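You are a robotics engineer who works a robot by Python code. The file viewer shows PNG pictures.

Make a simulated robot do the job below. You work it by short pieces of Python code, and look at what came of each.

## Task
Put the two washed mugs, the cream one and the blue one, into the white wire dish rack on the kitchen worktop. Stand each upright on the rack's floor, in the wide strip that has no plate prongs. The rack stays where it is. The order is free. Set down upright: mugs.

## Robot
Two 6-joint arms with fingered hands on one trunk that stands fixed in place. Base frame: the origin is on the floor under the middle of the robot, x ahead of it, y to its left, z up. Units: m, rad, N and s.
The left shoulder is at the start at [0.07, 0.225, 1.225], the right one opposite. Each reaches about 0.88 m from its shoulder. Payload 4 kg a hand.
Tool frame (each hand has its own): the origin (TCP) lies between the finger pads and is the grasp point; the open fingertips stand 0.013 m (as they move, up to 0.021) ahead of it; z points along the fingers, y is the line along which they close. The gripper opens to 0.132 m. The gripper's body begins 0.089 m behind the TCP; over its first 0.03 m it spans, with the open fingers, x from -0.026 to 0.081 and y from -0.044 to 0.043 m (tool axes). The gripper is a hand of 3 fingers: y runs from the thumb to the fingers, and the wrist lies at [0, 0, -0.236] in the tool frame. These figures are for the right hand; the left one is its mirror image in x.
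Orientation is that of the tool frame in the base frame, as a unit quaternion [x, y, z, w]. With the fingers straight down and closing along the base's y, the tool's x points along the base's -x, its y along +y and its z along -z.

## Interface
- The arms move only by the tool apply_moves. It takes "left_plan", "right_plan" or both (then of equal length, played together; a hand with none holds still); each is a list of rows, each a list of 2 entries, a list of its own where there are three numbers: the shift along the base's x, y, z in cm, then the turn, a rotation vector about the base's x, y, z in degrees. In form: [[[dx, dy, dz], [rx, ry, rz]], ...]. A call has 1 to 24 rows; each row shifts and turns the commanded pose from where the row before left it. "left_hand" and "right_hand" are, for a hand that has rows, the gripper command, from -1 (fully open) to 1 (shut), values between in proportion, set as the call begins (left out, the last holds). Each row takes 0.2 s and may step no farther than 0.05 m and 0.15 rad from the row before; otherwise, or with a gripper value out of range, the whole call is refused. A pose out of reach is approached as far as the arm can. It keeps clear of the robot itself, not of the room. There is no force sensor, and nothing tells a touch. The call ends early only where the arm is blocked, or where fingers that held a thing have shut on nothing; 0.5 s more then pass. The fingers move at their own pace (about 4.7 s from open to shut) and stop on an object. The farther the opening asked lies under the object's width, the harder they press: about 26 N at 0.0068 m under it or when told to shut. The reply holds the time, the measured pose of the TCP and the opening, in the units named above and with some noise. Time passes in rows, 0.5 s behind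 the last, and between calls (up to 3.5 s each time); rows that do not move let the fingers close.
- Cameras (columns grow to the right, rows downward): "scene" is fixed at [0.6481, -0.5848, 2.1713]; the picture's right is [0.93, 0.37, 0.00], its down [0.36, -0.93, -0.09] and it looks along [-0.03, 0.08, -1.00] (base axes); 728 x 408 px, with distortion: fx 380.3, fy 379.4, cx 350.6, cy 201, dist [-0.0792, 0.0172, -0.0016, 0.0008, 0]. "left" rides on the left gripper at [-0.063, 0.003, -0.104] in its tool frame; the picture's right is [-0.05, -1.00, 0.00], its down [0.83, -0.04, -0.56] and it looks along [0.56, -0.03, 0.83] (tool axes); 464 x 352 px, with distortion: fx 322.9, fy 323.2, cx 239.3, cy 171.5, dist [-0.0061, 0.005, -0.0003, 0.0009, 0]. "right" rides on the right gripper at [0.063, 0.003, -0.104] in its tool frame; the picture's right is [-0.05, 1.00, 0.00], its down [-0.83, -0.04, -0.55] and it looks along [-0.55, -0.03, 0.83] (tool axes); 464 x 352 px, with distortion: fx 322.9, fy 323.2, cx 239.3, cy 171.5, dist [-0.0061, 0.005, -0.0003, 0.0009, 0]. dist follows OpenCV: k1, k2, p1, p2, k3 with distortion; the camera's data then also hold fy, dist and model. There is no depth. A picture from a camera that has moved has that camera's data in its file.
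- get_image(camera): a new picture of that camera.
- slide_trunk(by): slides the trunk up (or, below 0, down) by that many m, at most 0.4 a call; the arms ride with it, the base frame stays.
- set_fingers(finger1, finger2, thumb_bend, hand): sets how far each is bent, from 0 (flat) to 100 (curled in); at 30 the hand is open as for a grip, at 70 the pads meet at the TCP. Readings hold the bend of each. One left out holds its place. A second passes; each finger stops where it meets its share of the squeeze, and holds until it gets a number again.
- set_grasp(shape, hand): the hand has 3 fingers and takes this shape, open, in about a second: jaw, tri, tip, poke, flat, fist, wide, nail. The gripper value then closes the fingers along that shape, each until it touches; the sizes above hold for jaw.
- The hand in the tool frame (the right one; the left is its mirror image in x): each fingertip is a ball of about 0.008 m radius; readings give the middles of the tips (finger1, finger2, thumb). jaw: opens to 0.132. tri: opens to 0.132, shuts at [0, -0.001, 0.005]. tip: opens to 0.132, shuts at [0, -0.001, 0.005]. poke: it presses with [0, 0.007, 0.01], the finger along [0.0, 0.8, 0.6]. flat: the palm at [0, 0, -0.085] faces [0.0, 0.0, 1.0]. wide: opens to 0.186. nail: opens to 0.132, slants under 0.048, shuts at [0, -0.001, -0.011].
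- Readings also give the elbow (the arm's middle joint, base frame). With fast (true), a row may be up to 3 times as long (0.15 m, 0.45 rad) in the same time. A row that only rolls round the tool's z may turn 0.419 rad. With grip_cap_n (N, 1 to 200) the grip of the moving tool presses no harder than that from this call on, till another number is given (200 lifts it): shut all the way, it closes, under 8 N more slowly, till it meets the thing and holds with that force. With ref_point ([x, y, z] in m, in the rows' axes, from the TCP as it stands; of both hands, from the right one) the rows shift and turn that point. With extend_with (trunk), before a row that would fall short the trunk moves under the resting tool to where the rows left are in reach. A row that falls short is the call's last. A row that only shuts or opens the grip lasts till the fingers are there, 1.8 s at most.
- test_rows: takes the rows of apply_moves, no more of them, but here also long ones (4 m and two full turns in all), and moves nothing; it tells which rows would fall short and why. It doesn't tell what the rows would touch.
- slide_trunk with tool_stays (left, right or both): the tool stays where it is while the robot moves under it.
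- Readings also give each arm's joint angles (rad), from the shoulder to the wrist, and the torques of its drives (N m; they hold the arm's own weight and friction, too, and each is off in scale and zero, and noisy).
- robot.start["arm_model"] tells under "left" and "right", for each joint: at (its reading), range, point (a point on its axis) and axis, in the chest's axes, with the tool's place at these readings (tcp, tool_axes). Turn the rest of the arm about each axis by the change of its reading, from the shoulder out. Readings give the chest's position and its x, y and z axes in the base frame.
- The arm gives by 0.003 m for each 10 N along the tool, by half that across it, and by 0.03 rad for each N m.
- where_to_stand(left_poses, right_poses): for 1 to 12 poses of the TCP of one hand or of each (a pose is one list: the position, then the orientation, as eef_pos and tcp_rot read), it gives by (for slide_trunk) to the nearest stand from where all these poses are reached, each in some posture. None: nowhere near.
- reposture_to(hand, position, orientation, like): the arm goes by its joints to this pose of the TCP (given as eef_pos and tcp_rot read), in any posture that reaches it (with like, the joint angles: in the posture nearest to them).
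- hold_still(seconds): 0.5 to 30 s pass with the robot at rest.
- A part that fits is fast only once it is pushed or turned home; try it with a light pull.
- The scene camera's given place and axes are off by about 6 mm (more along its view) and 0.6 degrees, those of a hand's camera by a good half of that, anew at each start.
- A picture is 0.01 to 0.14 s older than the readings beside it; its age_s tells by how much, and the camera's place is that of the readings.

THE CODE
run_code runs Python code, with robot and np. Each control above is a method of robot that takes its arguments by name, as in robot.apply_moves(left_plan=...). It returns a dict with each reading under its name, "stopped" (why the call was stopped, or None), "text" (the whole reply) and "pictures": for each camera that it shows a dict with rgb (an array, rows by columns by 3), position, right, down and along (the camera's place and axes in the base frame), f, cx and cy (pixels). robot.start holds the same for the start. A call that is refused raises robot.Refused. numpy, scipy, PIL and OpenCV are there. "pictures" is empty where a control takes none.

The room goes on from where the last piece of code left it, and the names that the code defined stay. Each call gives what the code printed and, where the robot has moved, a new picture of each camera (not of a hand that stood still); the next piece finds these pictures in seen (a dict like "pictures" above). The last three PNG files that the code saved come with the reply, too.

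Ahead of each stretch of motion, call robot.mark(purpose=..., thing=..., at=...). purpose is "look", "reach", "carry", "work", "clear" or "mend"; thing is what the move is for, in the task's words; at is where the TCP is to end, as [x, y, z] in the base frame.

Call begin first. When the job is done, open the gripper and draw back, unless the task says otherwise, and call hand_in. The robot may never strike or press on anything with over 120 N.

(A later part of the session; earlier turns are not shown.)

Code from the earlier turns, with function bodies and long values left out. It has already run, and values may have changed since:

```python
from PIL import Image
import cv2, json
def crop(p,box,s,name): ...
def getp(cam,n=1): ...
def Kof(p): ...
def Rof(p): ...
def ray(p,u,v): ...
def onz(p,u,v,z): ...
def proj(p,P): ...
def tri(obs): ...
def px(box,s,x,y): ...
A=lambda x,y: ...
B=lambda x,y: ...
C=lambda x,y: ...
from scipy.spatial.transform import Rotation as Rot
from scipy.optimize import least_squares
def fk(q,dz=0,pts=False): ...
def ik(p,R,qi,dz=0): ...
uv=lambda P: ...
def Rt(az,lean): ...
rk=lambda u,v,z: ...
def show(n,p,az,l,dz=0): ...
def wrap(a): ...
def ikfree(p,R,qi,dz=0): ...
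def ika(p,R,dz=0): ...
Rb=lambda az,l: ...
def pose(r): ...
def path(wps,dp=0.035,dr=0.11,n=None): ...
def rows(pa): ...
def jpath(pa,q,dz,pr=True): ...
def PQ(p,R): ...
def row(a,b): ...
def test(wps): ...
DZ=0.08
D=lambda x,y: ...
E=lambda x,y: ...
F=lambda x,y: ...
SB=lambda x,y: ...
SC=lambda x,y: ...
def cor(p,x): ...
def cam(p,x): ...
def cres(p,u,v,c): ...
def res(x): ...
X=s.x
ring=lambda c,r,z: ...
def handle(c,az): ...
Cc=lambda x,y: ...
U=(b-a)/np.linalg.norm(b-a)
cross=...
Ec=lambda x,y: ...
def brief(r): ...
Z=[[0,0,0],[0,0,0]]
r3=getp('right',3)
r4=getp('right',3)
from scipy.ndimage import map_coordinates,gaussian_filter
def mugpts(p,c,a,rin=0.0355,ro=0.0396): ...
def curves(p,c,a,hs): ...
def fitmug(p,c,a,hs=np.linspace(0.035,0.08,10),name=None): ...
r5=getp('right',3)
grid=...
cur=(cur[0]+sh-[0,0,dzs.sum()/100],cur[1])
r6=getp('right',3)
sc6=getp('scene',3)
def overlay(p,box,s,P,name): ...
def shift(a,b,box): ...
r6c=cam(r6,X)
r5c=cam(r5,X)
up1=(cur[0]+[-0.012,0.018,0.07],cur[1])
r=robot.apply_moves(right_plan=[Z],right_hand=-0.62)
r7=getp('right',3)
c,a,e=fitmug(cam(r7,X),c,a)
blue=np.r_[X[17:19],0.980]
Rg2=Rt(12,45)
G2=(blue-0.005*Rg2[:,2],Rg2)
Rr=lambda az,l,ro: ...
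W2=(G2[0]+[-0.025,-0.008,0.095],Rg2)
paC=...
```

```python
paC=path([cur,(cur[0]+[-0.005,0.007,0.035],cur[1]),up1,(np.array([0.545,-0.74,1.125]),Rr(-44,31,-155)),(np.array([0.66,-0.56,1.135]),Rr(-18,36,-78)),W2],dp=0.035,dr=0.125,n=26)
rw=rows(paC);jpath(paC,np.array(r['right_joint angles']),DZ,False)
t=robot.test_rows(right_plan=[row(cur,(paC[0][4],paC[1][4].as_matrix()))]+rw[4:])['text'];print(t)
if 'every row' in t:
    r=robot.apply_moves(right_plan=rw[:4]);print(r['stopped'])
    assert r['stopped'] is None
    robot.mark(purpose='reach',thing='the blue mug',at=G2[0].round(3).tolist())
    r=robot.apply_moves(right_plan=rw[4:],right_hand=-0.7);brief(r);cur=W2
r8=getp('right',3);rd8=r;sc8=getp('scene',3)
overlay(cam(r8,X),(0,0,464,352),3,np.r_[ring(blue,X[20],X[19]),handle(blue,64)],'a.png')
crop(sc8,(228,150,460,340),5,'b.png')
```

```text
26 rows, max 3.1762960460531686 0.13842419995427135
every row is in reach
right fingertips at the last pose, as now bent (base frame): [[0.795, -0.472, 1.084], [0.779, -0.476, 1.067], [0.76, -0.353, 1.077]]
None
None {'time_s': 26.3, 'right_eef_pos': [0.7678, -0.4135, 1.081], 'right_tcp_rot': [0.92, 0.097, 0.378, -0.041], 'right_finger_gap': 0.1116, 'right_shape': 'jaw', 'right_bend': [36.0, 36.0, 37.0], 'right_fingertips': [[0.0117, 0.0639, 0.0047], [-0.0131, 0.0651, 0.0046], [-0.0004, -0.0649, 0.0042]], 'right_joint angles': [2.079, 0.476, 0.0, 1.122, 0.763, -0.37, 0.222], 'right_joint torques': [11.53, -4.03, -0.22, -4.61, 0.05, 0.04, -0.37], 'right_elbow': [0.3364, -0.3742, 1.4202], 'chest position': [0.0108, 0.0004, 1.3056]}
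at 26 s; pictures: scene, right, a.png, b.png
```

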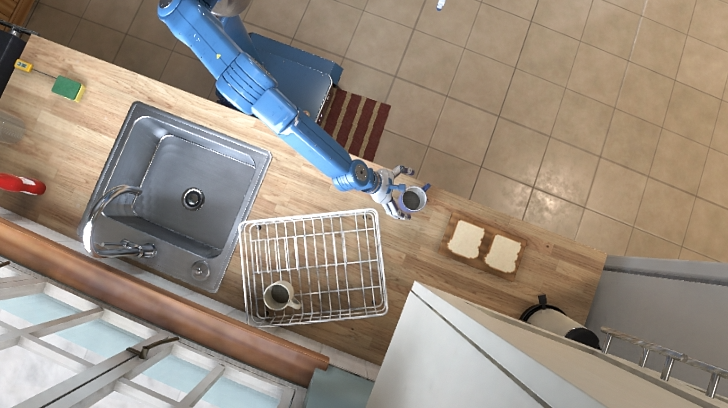

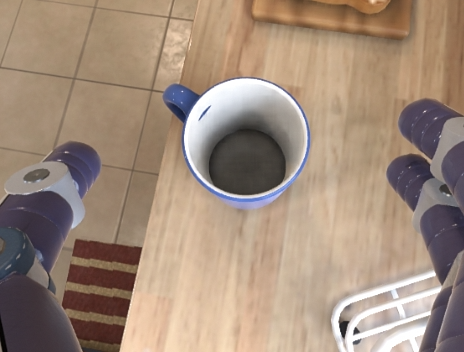

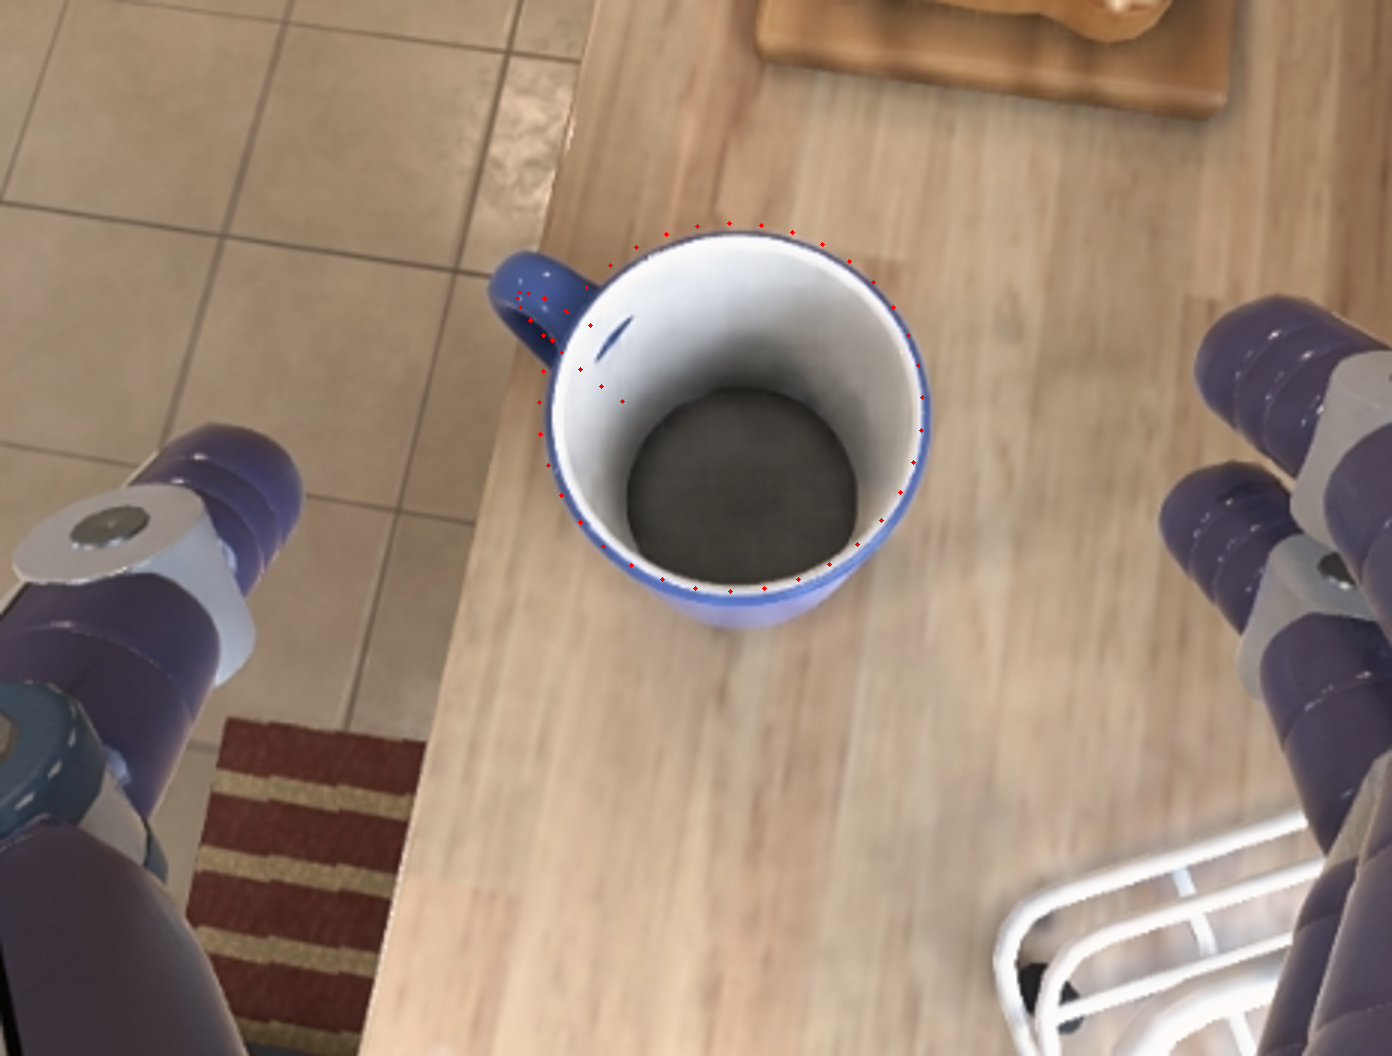

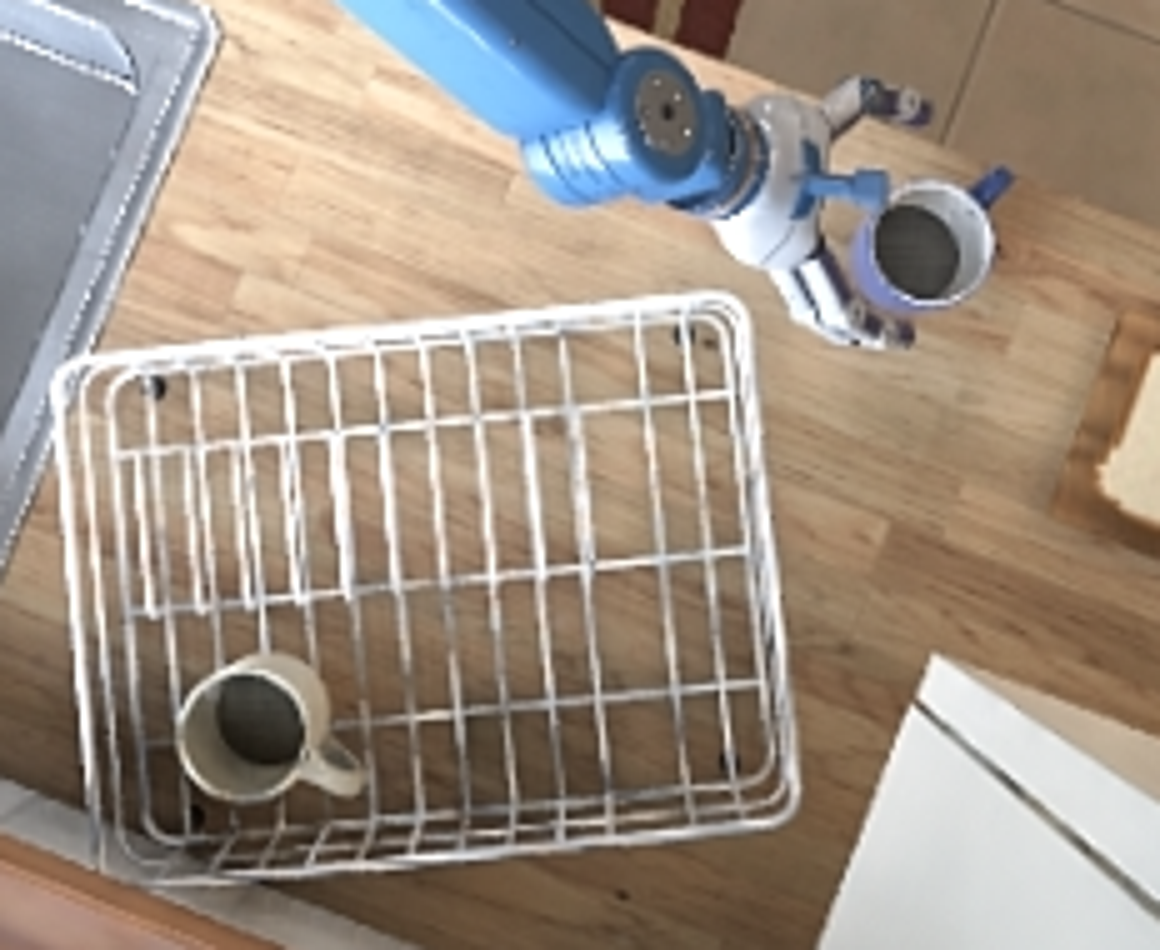

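```python
r8c=cam(r8,X)
rp=[px((0,0),3,*q) for q in [(546,415),(600,287),(740,229),(877,285),(931,415),(880,545),(740,605),(600,547)]]
s8=least_squares(lambda c:[cres(r8c,u,v,np.r_[c[:2],X[19],c[2]]) for u,v in rp],np.r_[blue[:2],0.04]);print(s8.x,s8.fun)
blue=np.r_[s8.x[:2],0.980]
G2=(blue-0.005*Rg2[:,2]+0.003*Rg2[:,1],Rg2)
corner=np.array([onz(r8c,*px((0,0),3,*q),1.032) for q in [(1132,1052),(1160,1018),(1205,998),(1275,978)]])
print([uv(k) for k in corner],'\ncorner in tool',(corner-G2[0])@Rg2)
pp,RR=pose(r);off=pp-cur[0];print(off)
G2c=(G2[0]-off,Rg2)
paD=path([cur,(G2c[0]+[-0.007,-0.002,0.04],Rg2),G2c],dp=0.02)
t=robot.test_rows(right_plan=rows(paD))['text'];print(t)
```

```text
[ 0.7992 -0.4082  0.0401] [ 0.4006 -0.1621 -0.4799  0.0364  0.6659 -0.2592 -0.5432  0.295 ]
[array([ 0.2025, -0.1548]), array([ 0.2057, -0.1488]), array([ 0.2064, -0.1411]), array([ 0.206 , -0.1297])] 
corner in tool [[-0.0444  0.054  -0.1129]
 [-0.0411  0.0589 -0.1096]
 [-0.0391  0.0661 -0.1077]
 [-0.0373  0.0772 -0.1058]]
[-0.0046  0.0015  0.0025]
every row is in reach
right fingertips at the last pose, as now bent (base frame): [[0.824, -0.473, 0.987], [0.807, -0.478, 0.97], [0.788, -0.349, 0.979]]
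at 26 s; pictures: scene
```

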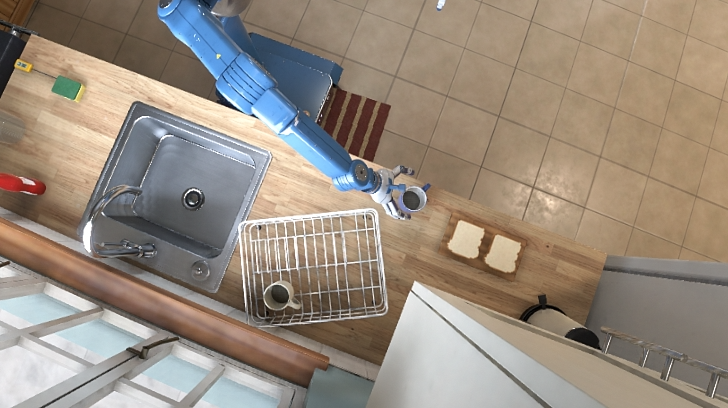

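```python
robot.mark(purpose='reach',thing='the blue mug',at=G2[0].round(3).tolist())
r=robot.apply_moves(right_plan=rows(paD));brief(r);cur=G2c
r9=getp('right',3);rd9=r;sc9=getp('scene',3)
pp,RR=pose(r);print('mug in tool',(blue-pp)@RR)
overlay(cam(r9,X),(0,0,464,352),3,np.r_[ring(blue,X[20],X[19]),handle(blue,64)],'a.png')
crop(sc9,(350,150,450,250),9,'b.png')
```

```text
None {'time_s': 28.6, 'right_eef_pos': [0.7982, -0.4121, 0.9808], 'right_tcp_rot': [0.92, 0.097, 0.378, -0.041], 'right_finger_gap': 0.1116, 'right_shape': 'jaw', 'right_bend': [36.0, 36.0, 37.0], 'right_fingertips': [[0.0117, 0.0639, 0.0047], [-0.0131, 0.0651, 0.0046], [-0.0004, -0.0649, 0.0042]], 'right_joint angles': [1.7, 0.396, 0.0, 0.738, 0.974, -0.457, 0.164], 'right_joint torques': [12.81, -0.64, 0.08, -4.6, 0.04, 0.16, -0.29], 'right_elbow': [0.3662, -0.3483, 1.3124], 'chest position': [0.0113, 0.0004, 1.3056]}
mug in tool [ 0.0007 -0.0036  0.0018]
at 29 s; pictures: scene, right, a.png, b.png
```

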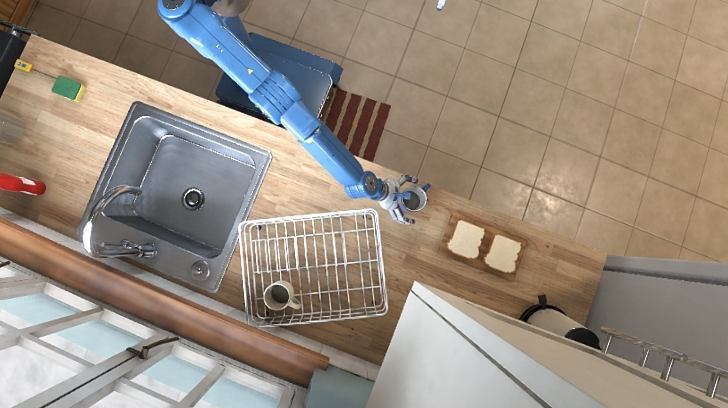

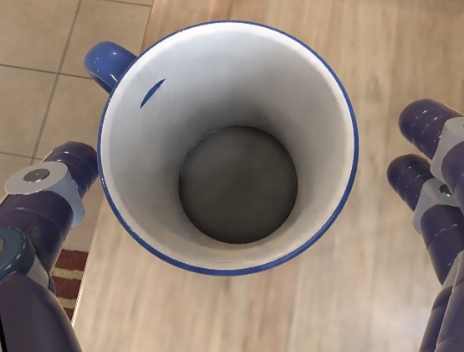

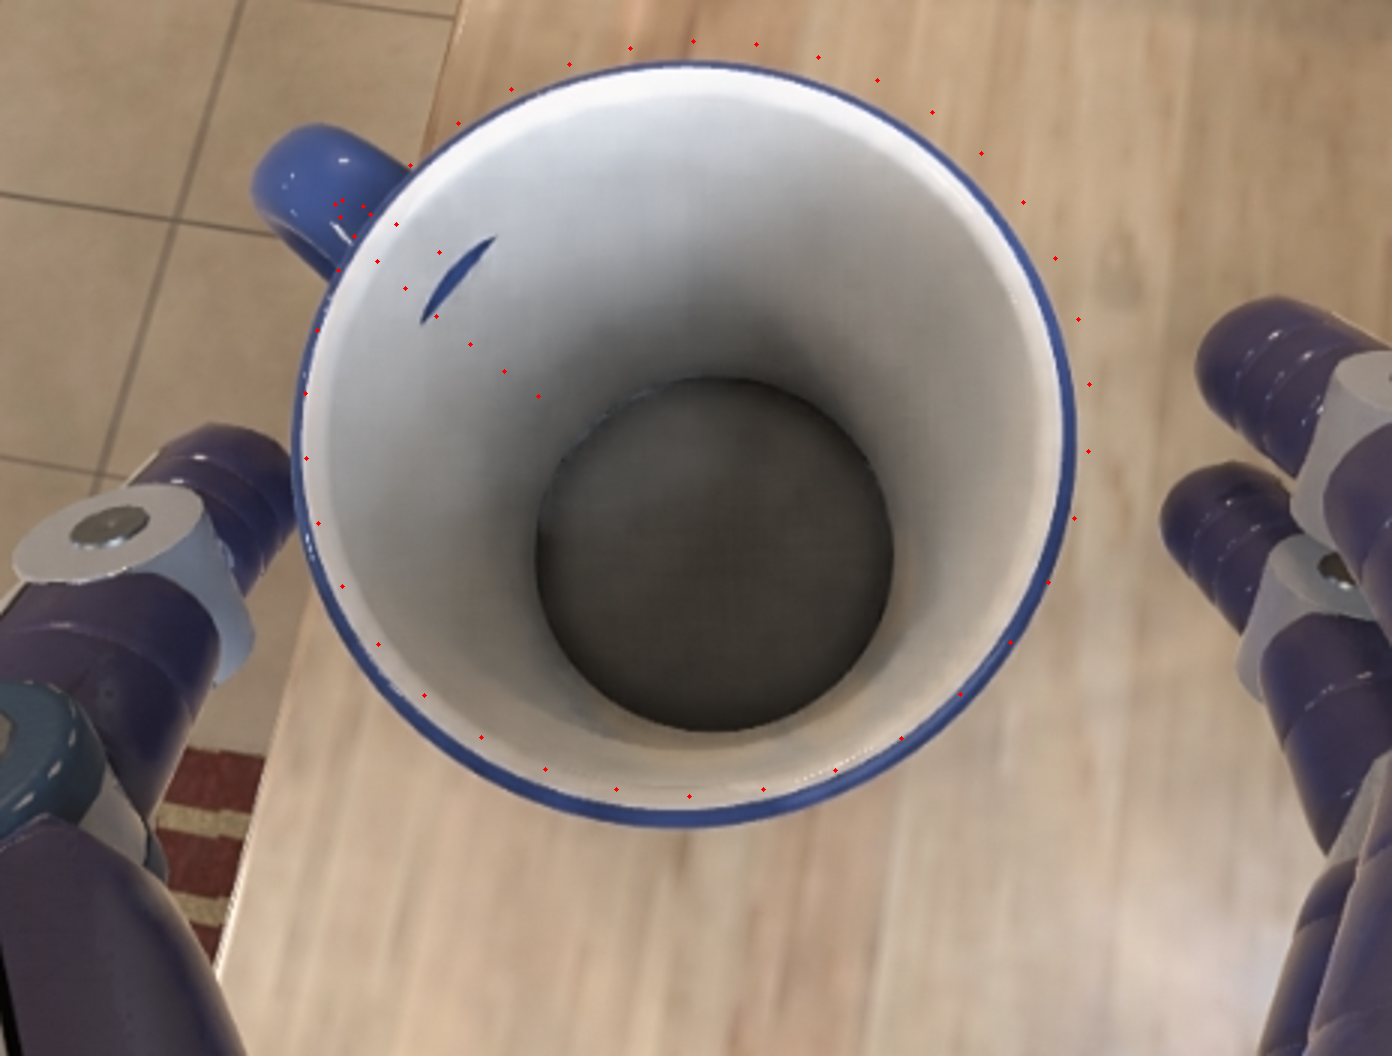

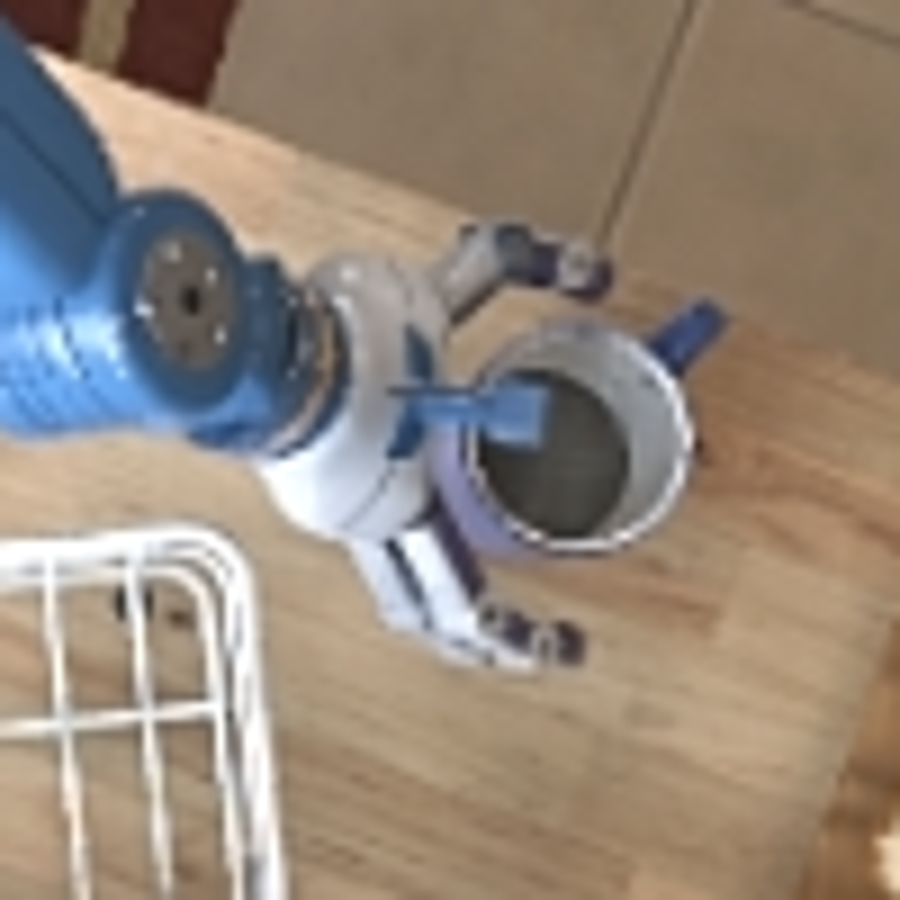

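```python
d=np.array([-0.0028,-0.0003,0.0005])
r=robot.apply_moves(right_plan=[[(d*50).tolist(),[0,0,0]]]*2+[Z]*7,right_hand=1);brief(r);cur=(cur[0]+d,cur[1])
r10=getp('right',3);rd10=r
```

```text
None {'time_s': 30.9, 'right_eef_pos': [0.7954, -0.4134, 0.9813], 'right_tcp_rot': [0.92, 0.097, 0.378, -0.041], 'right_finger_gap': 0.0759, 'right_shape': 'jaw', 'right_bend': [50.0, 52.0, 41.0], 'right_fingertips': [[0.0121, 0.0398, 0.0047], [-0.0116, 0.038, 0.0049], [-0.0002, -0.0628, 0.0043]], 'right_joint angles': [1.716, 0.401, 0.0, 0.768, 0.99, -0.449, 0.136], 'right_joint torques': [12.03, -1.87, -0.5, -4.83, 0.12, -0.16, -0.25], 'right_elbow': [0.3688, -0.3514, 1.317], 'chest position': [0.0113, 0.0004, 1.3056]}
at 31 s; pictures: scene, right
```

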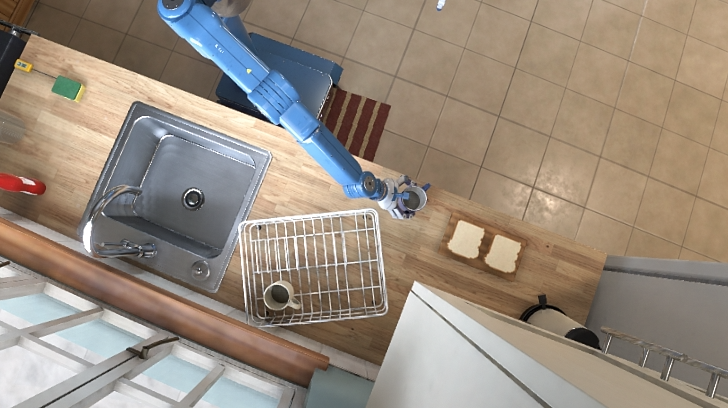

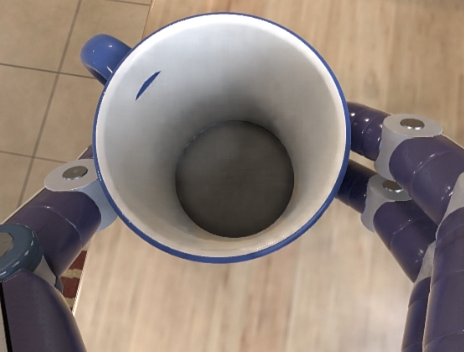

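```python
def edgepts(p,P,rad=5):
    im=gaussian_filter(p['rgb'][...,0].astype(float),0.7)
    uvs=proj(p,P);cen=uvs.mean(0);T=[]
    for q in uvs:
        nn=(q-cen)/np.linalg.norm(q-cen);ss=np.arange(-abs(rad),abs(rad)+.01,0.1);pt=q+ss[:,None]*nn
        pr=map_coordinates(im,pt.T[::-1],order=3,mode='nearest',prefilter=False)
        T.append(pt[np.argmax(np.sign(rad)*np.gradient(pr))])
    return np.array(T)
def circ3(c,a,rr):
    e1=np.cross(a,[0,1,0]);e1/=np.linalg.norm(e1);e2=np.cross(a,e1)
    return np.array([c+rr*(np.cos(t)*e1+np.sin(t)*e2) for t in np.linspace(0,2*np.pi,48,endpoint=False)])
def rdist(p,T,c,a):
    d=np.array([ray(p,*q) for q in T]);Y=p['position']+d*(((c-p['position'])@a)/(d@a))[:,None];return np.linalg.norm(Y-c,axis=1)
def fitblue(p,c,a,rb=None,name=None):
    x=np.r_[c,a[:2]/a[2],0.0345];ax=lambda x:np.r_[x[3:5],1]/np.linalg.norm(np.r_[x[3:5],1])
    for rad in (14,6,4):
        a=ax(x);T1=edgepts(p,circ3(x[:3],a,0.0383),-rad);T2=edgepts(p,circ3(x[:3]-0.09*a,a,x[5]),rad)
        s=least_squares(lambda x:1000*np.r_[rdist(p,T1,x[:3],ax(x))-0.0383,rdist(p,T2,x[:3]-0.09*ax(x),ax(x))-x[5]],x,loss='cauchy',f_scale=0.4,x_scale=0.01);x=s.x
    a=ax(x)
    if name: overlay(p,(0,0,464,352),3,np.r_[circ3(x[:3],a,0.0383),circ3(x[:3]-0.09*a,a,x[5])],name)
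    return x[:3],a,x[5],np.median(np.abs(s.fun))
print(fitblue(cam(r9,X),np.r_[blue[:2]-[0.002,0],X[19]],np.array([0,0,1.])))
r10=getp('right',3)
c,a,rb,e=fitblue(cam(r10,X),np.r_[blue[:2]-[0.002,-0.001],X[19]],np.array([0,0,1.]));print(c,a,rb,e)
pp,RR=pose(rd10);rim_t=(c-pp)@RR;up_t=a@RR;base_t=(np.r_[c[:2],X[12]]-pp)@RR;print(rim_t,up_t,base_t)
Rp2=Rt(-46,45);Pp2=rk(0.037,0.068,0.931)-Rp2@base_t;print(Pp2)
L2=(cur[0]+[-0.008,-0.002,0.085],Rt(10,45))
H2=(Pp2+[0,0,0.095],Rp2)
paE=path([cur,(cur[0]+[0,0,0.035],Rg2),L2],dp=0.022)
paF=path([L2,(np.array([0.783,-0.44,1.125]),Rt(5,45)),(np.array([0.725,-0.58,1.14]),Rt(-20,45)),(Pp2+[0.025,0.05,0.125],Rt(-41,45)),H2],dp=0.032,dr=0.1)
q=jpath(paE,np.array(r['right_joint angles']),DZ,False);q=jpath(paF,q,DZ)
t=robot.test_rows(right_plan=[row(cur,L2)]+rows(paF)+[row(H2,(Pp2,Rp2))])['text'];print(t)
if 'every row' in t:
    robot.mark(purpose='carry',thing='the blue mug',at=Pp2.round(3).tolist())
    r=robot.apply_moves(right_plan=rows(paE));brief(r);cur=L2
    r11=getp('right',3);pp,RR=pose(r)
    c,a,rb,e=fitblue(cam(r11,X),pp+RR@rim_t,RR@up_t,name='a.png');print(c,np.degrees(a[:2]),rb,e,(c-pp)@RR,a@RR)
```

```text
(array([ 0.7964, -0.4072,  1.0057]), array([-0.0108, -0.0036,  0.9999]), np.float64(0.03452136451921146), np.float64(0.06838563477163176))
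[ 0.7971 -0.4056  1.0058] [-0.0124 -0.0064  0.9999] 0.034574347165683784 0.06697587669121652
[ 0.0196 -0.0073 -0.0151] [ 0.6936  0.0016 -0.7204] [-0.0487 -0.0071  0.0539]
[ 0.6464 -0.7639  1.0036]
6 rows, max 2.138448820016744 0.014906314049486563
16 rows, max 3.4716141607676945 0.09884212907348335
[ 0.79  -0.416  1.067] [ 1.92  0.42  0.9   0.73 -0.43  0.37] 0.0
[ 0.79  -0.418  1.079] [ 1.95  0.42  0.92  0.68 -0.42  0.41] 0.0
[ 0.788 -0.425  1.102] [ 2.01  0.43  0.94  0.59 -0.42  0.51] 0.0
[ 0.784 -0.438  1.124] [ 2.07  0.45  0.97  0.47 -0.41  0.63] 0.0
[ 0.777 -0.457  1.13 ] [ 2.1   0.48  1.    0.37 -0.38  0.73] 0.0
[ 0.766 -0.484  1.134] [ 2.14  0.51  1.03  0.24 -0.34  0.88] 0.0
[ 0.753 -0.514  1.137] [ 2.17  0.56  1.06  0.04 -0.3   1.08] 0.0
[ 0.739 -0.546  1.139] [ 2.19  0.6   1.07 -0.19 -0.28  1.33] 0.0
[ 0.726 -0.576  1.14 ] [ 2.2   0.64  1.07 -0.43 -0.29  1.59] 0.0
[ 0.715 -0.605  1.14 ] [ 2.2   0.66  1.05 -0.61 -0.3   1.81] 0.0
[ 0.704 -0.634  1.138] [ 2.19  0.69  1.02 -0.72 -0.33  1.95] 0.0
[ 0.693 -0.662  1.136] [ 2.16  0.71  0.96 -0.77 -0.36  2.02] 0.0
[ 0.682 -0.69   1.132] [ 2.13  0.73  0.9  -0.77 -0.38  2.05] 0.0
[ 0.67  -0.716  1.128] [ 2.09  0.75  0.83 -0.73 -0.41  2.03] 0.0
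[ 0.658 -0.741  1.116] [ 2.03  0.77  0.76 -0.66 -0.41  1.99] 0.0
[ 0.65  -0.756  1.105] [ 1.97  0.79  0.7  -0.59 -0.42  1.95] 0.0
[ 0.646 -0.764  1.099] [ 1.94  0.79  0.66 -0.55 -0.42  1.93] 0.0
every row is in reach
right fingertips at the last pose, as now bent (base frame): [[0.625, -0.799, 1.009], [0.614, -0.786, 0.992], [0.684, -0.73, 1.001]]
None {'time_s': 33.4, 'right_eef_pos': [0.7875, -0.4153, 1.0678], 'right_tcp_rot': [0.921, 0.08, 0.381, -0.032], 'right_finger_gap': 0.0679, 'right_shape': 'jaw', 'right_bend': [52.0, 52.0, 46.0], 'right_fingertips': [[0.0121, 0.0373, 0.0048], [-0.0121, 0.037, 0.0054], [-0.0002, -0.0502, 0.0037]], 'right_joint angles': [1.997, 0.436, 0.0, 1.014, 0.766, -0.377, 0.295], 'right_joint torques': [13.62, -4.54, -0.79, -6.2, 0.17, 0.36, -0.35], 'right_elbow': [0.3485, -0.3619, 1.3988], 'chest position': [0.0112, 0.0003, 1.3044]}
[ 0.7898 -0.4096  1.0919] [-1.2625 -0.4185] 0.03454221062891604 0.08417564177966644 [ 0.0193 -0.0052 -0.0148] [ 0.6899  0.0054 -0.7239]
at 33 s; pictures: scene, right, a.png
```

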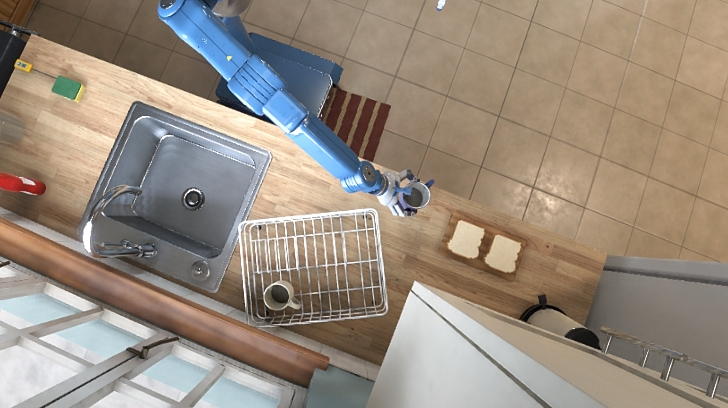

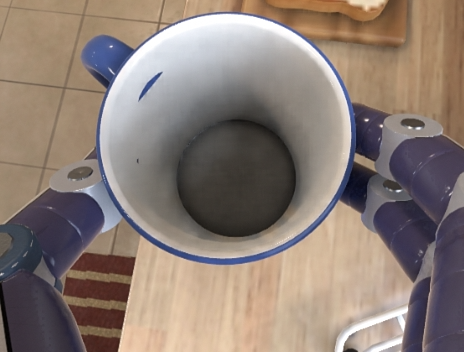

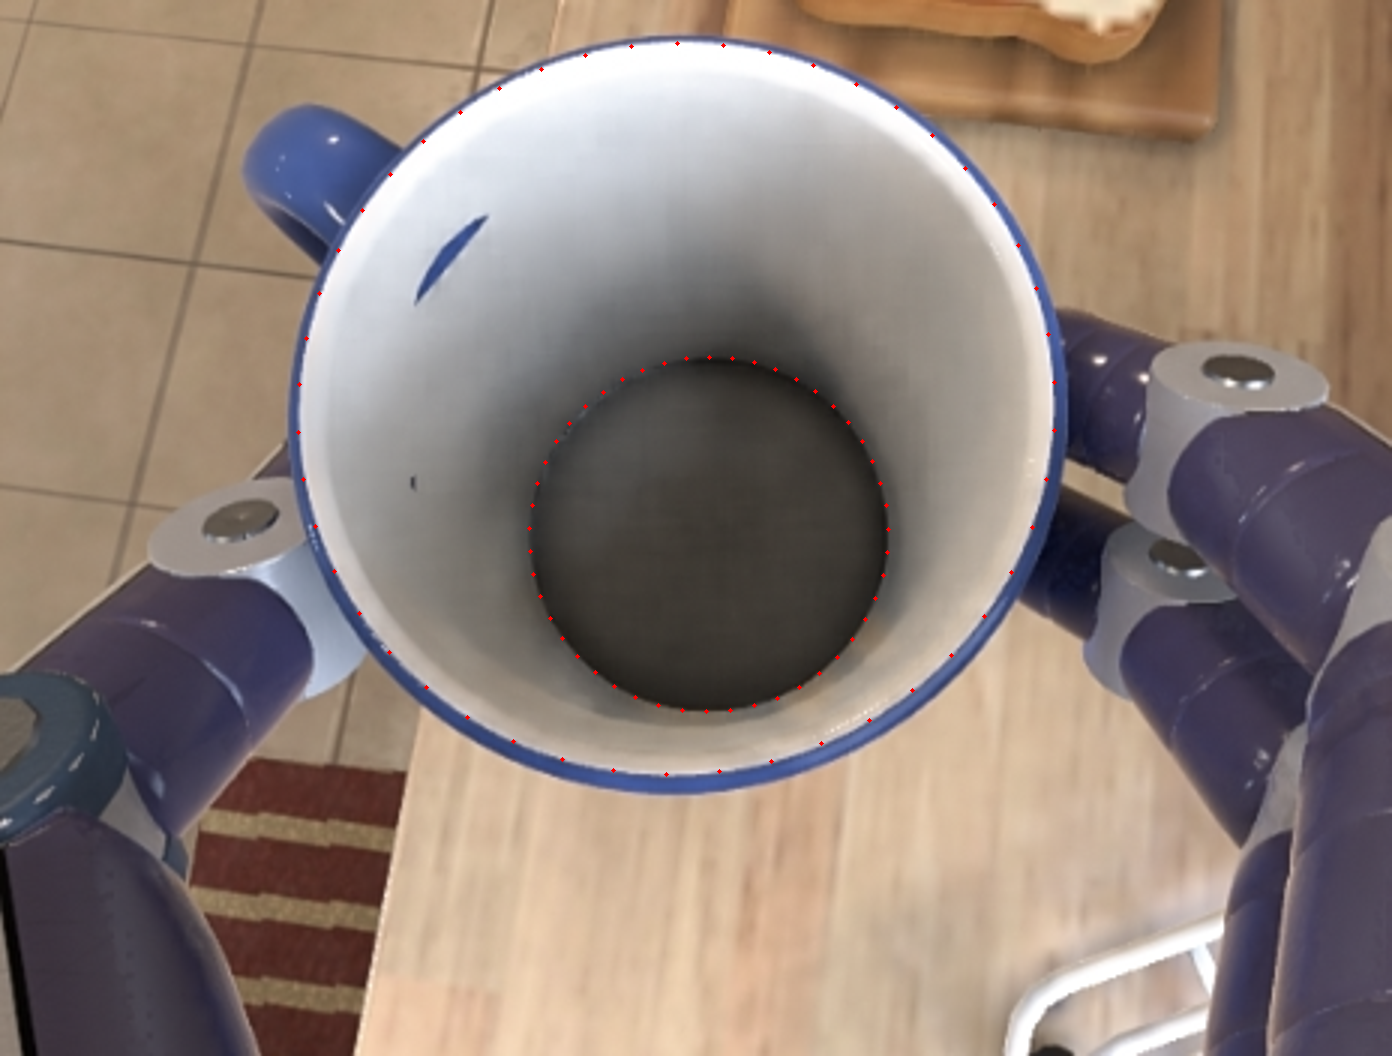

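```python
rim_t=(c-pp)@RR;up_t=a@RR
r=robot.apply_moves(right_plan=rows(paF));brief(r);cur=H2
r12=getp('right',3);sc12=getp('scene',3);pp,RR=pose(r)
c,a,rb,e=fitblue(cam(r12,X),pp+RR@rim_t,RR@up_t);print(c,uv(c),uv(c-0.097*a),np.degrees(a[:2]),rb,e,(c-pp)@RR,a@RR)
grid=[rk(cc[0],v,0.931) for cc in cross for v in (0,0.085,-0.1025,0.15)]+[rk(cc[0]+0.002,-0.004,1.005) for cc in cross[:10]]+[rk(u,0.157,1.032) for u in np.linspace(-0.2,0.2,21)]
overlay(cam(r12,X),(0,0,464,352),3,grid,'a.png')
overlay(cam(sc12,X),(245,220,385,340),8,ring(c,0.04,c[2]),'b.png')
```

```text
None {'time_s': 37.6, 'right_eef_pos': [0.6451, -0.7636, 1.1017], 'right_tcp_rot': [0.852, -0.359, 0.351, 0.149], 'right_finger_gap': 0.0679, 'right_shape': 'jaw', 'right_bend': [52.0, 52.0, 46.0], 'right_fingertips': [[0.0121, 0.0373, 0.0048], [-0.0121, 0.037, 0.0054], [-0.0002, -0.0502, 0.0037]], 'right_joint angles': [2.039, 0.826, 0.0, 0.778, -0.716, -0.393, 2.026], 'right_joint torques': [10.21, -7.65, 0.05, -6.03, -0.35, 1.15, -0.27], 'right_elbow': [0.2775, -0.4625, 1.3758], 'chest position': [0.0094, -0.0001, 1.3065]}
[ 0.6506 -0.7613  1.1258] [0.0341 0.0661] [0.0353 0.0679] [-1.1681  0.5973] 0.034538870256914496 0.08154323914342024 [ 0.0186 -0.0055 -0.0156] [ 0.6894  0.0092 -0.7243]
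at 38 s; pictures: scene, right, a.png, b.png
```

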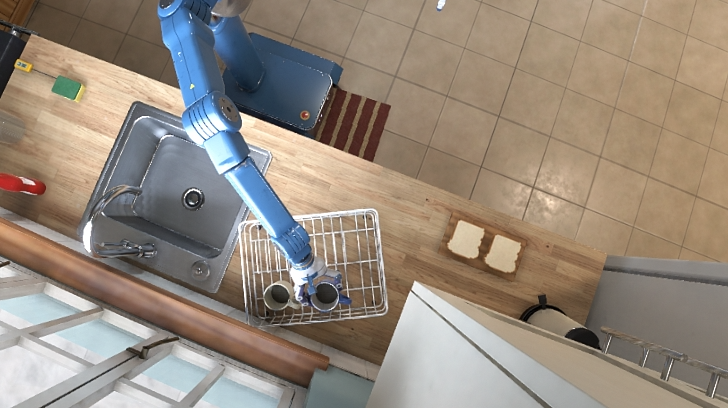

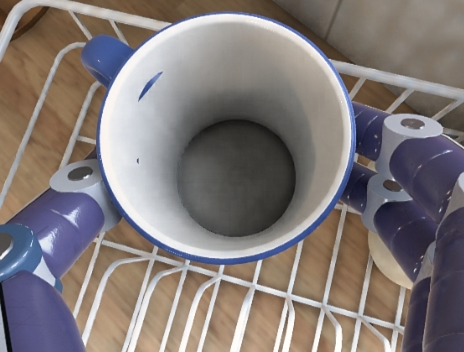

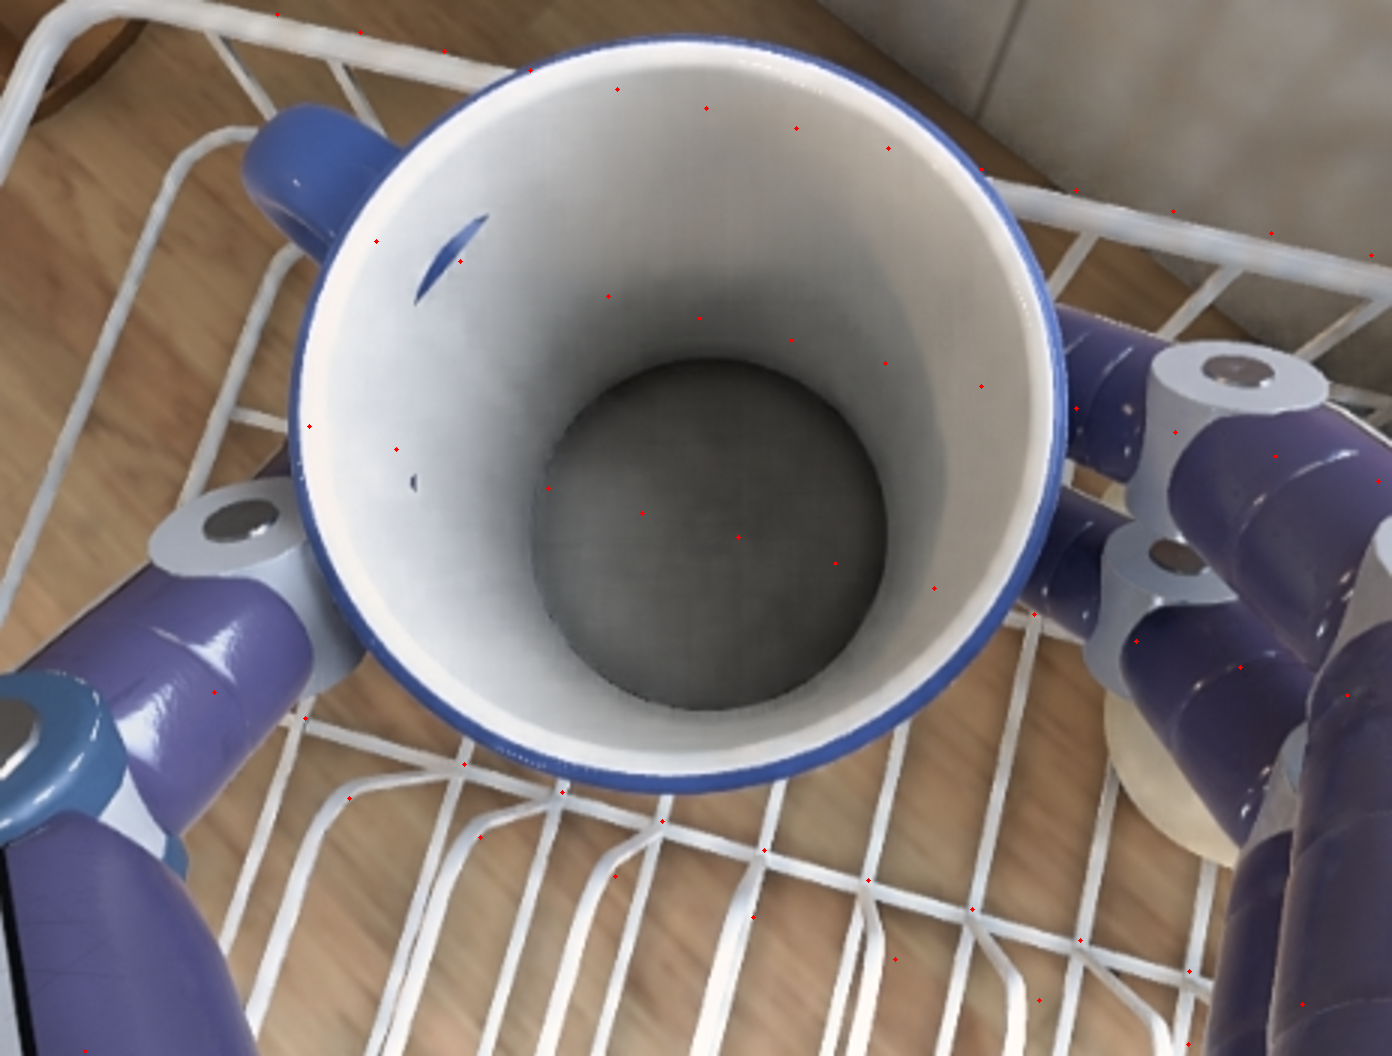

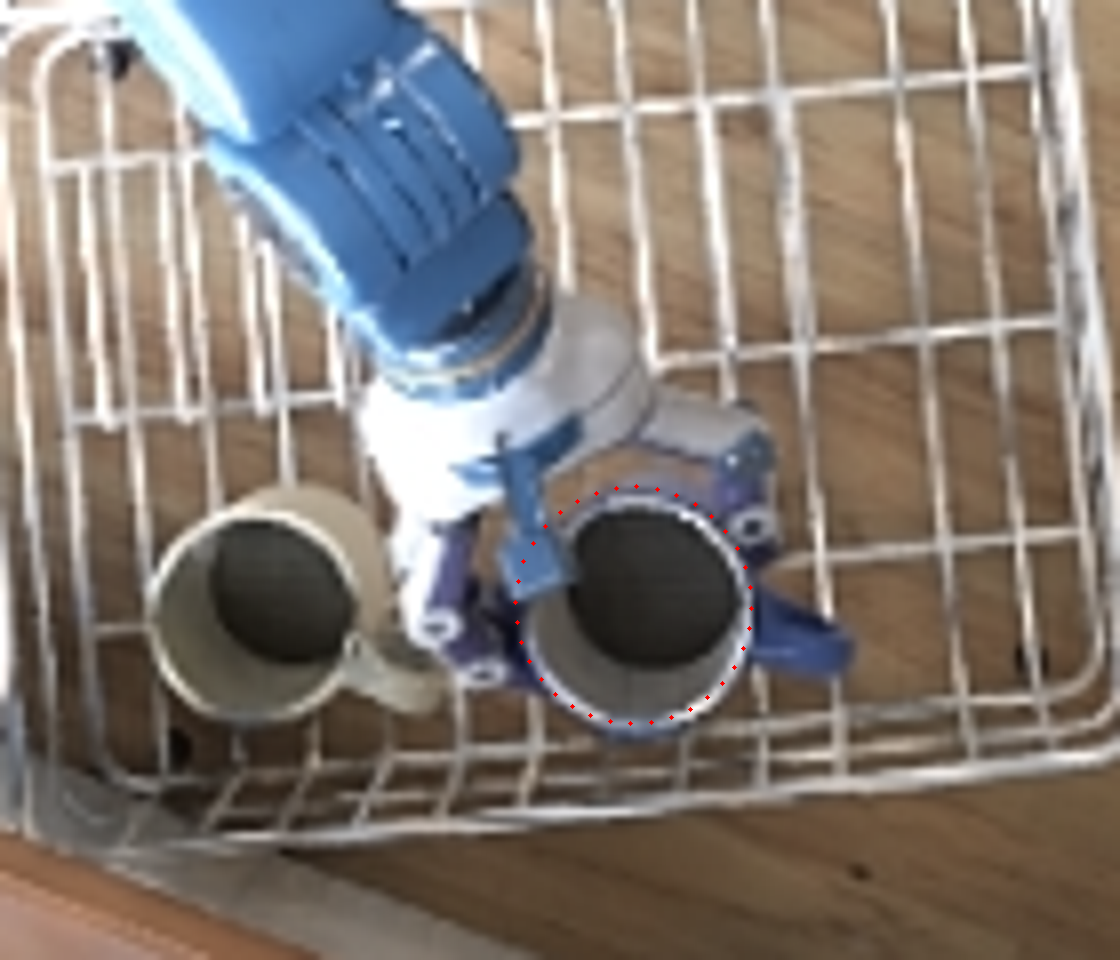

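```python
dzs=np.array([0.8,1.6,2.1,1.95,1.45,0.9,0.5,0.3,0.15]);print(dzs.sum())
sh=0.003*U
rw=[[[sh[0]*100*d/dzs.sum(),sh[1]*100*d/dzs.sum(),-d],[0,0,0]] for d in dzs]
r=robot.apply_moves(right_plan=rw);brief(r);cur=(cur[0]+sh-[0,0,dzs.sum()/100],cur[1]);print(cur[0])
r13=getp('right',3);sc13=getp('scene',3);pp,RR=pose(r)
c,a,rb,e=fitblue(cam(r13,X),pp+RR@rim_t,RR@up_t);print(c,uv(c),uv(c-0.097*a),np.degrees(a[:2]),rb,e,(c-pp)@RR,a@RR)
for im in (r11,r12,r13):
    p=cam(im,X);cc_=Rof(cam(r13,X)).T@(c-cam(r13,X)['position']);aa=Rof(cam(r13,X)).T@a
    c2,a2,_,_=fitblue(p,p['position']+Rof(p)@cc_,Rof(p)@aa);print((c2-p['position'])@Rof(p),a2@Rof(p))
overlay(cam(r13,X),(0,0,464,352),3,grid,'a.png')
overlay(cam(sc13,X),(245,220,385,340),8,ring(c,0.04,c[2]),'b.png')
```

```text
9.750000000000002
None {'time_s': 39.8, 'right_eef_pos': [0.647, -0.7625, 1.0048], 'right_tcp_rot': [0.851, -0.358, 0.354, 0.149], 'right_finger_gap': 0.0679, 'right_shape': 'jaw', 'right_bend': [52.0, 52.0, 47.0], 'right_fingertips': [[0.0121, 0.0373, 0.0048], [-0.0121, 0.037, 0.0054], [-0.0002, -0.0502, 0.0037]], 'right_joint angles': [1.674, 0.763, 0.0, 0.571, -0.26, -0.291, 1.799], 'right_joint torques': [7.95, -2.96, -0.05, -3.07, 0.0, 0.02, -0.26], 'right_elbow': [0.3055, -0.4482, 1.3041], 'chest position': [0.0071, 0.0013, 1.3062]}
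[ 0.6491 -0.7626  1.0011]
[ 0.6543 -0.7624  1.0307] [0.0368 0.0688] [0.0375 0.0697] [-0.6192  0.3031] 0.03458357527804139 0.0802193960706063 [ 0.0219 -0.0053 -0.0147] [ 0.7012  0.0042 -0.7129]
[-0.0048 -0.0134  0.098 ] [-0.0285 -0.1762 -0.984 ]
[-0.0047 -0.0134  0.0979] [-0.0275 -0.1756 -0.9841]
[-0.0048 -0.0137  0.0976] [-0.0307 -0.1889 -0.9815]
at 40 s; pictures: scene, right, a.png, b.png
```

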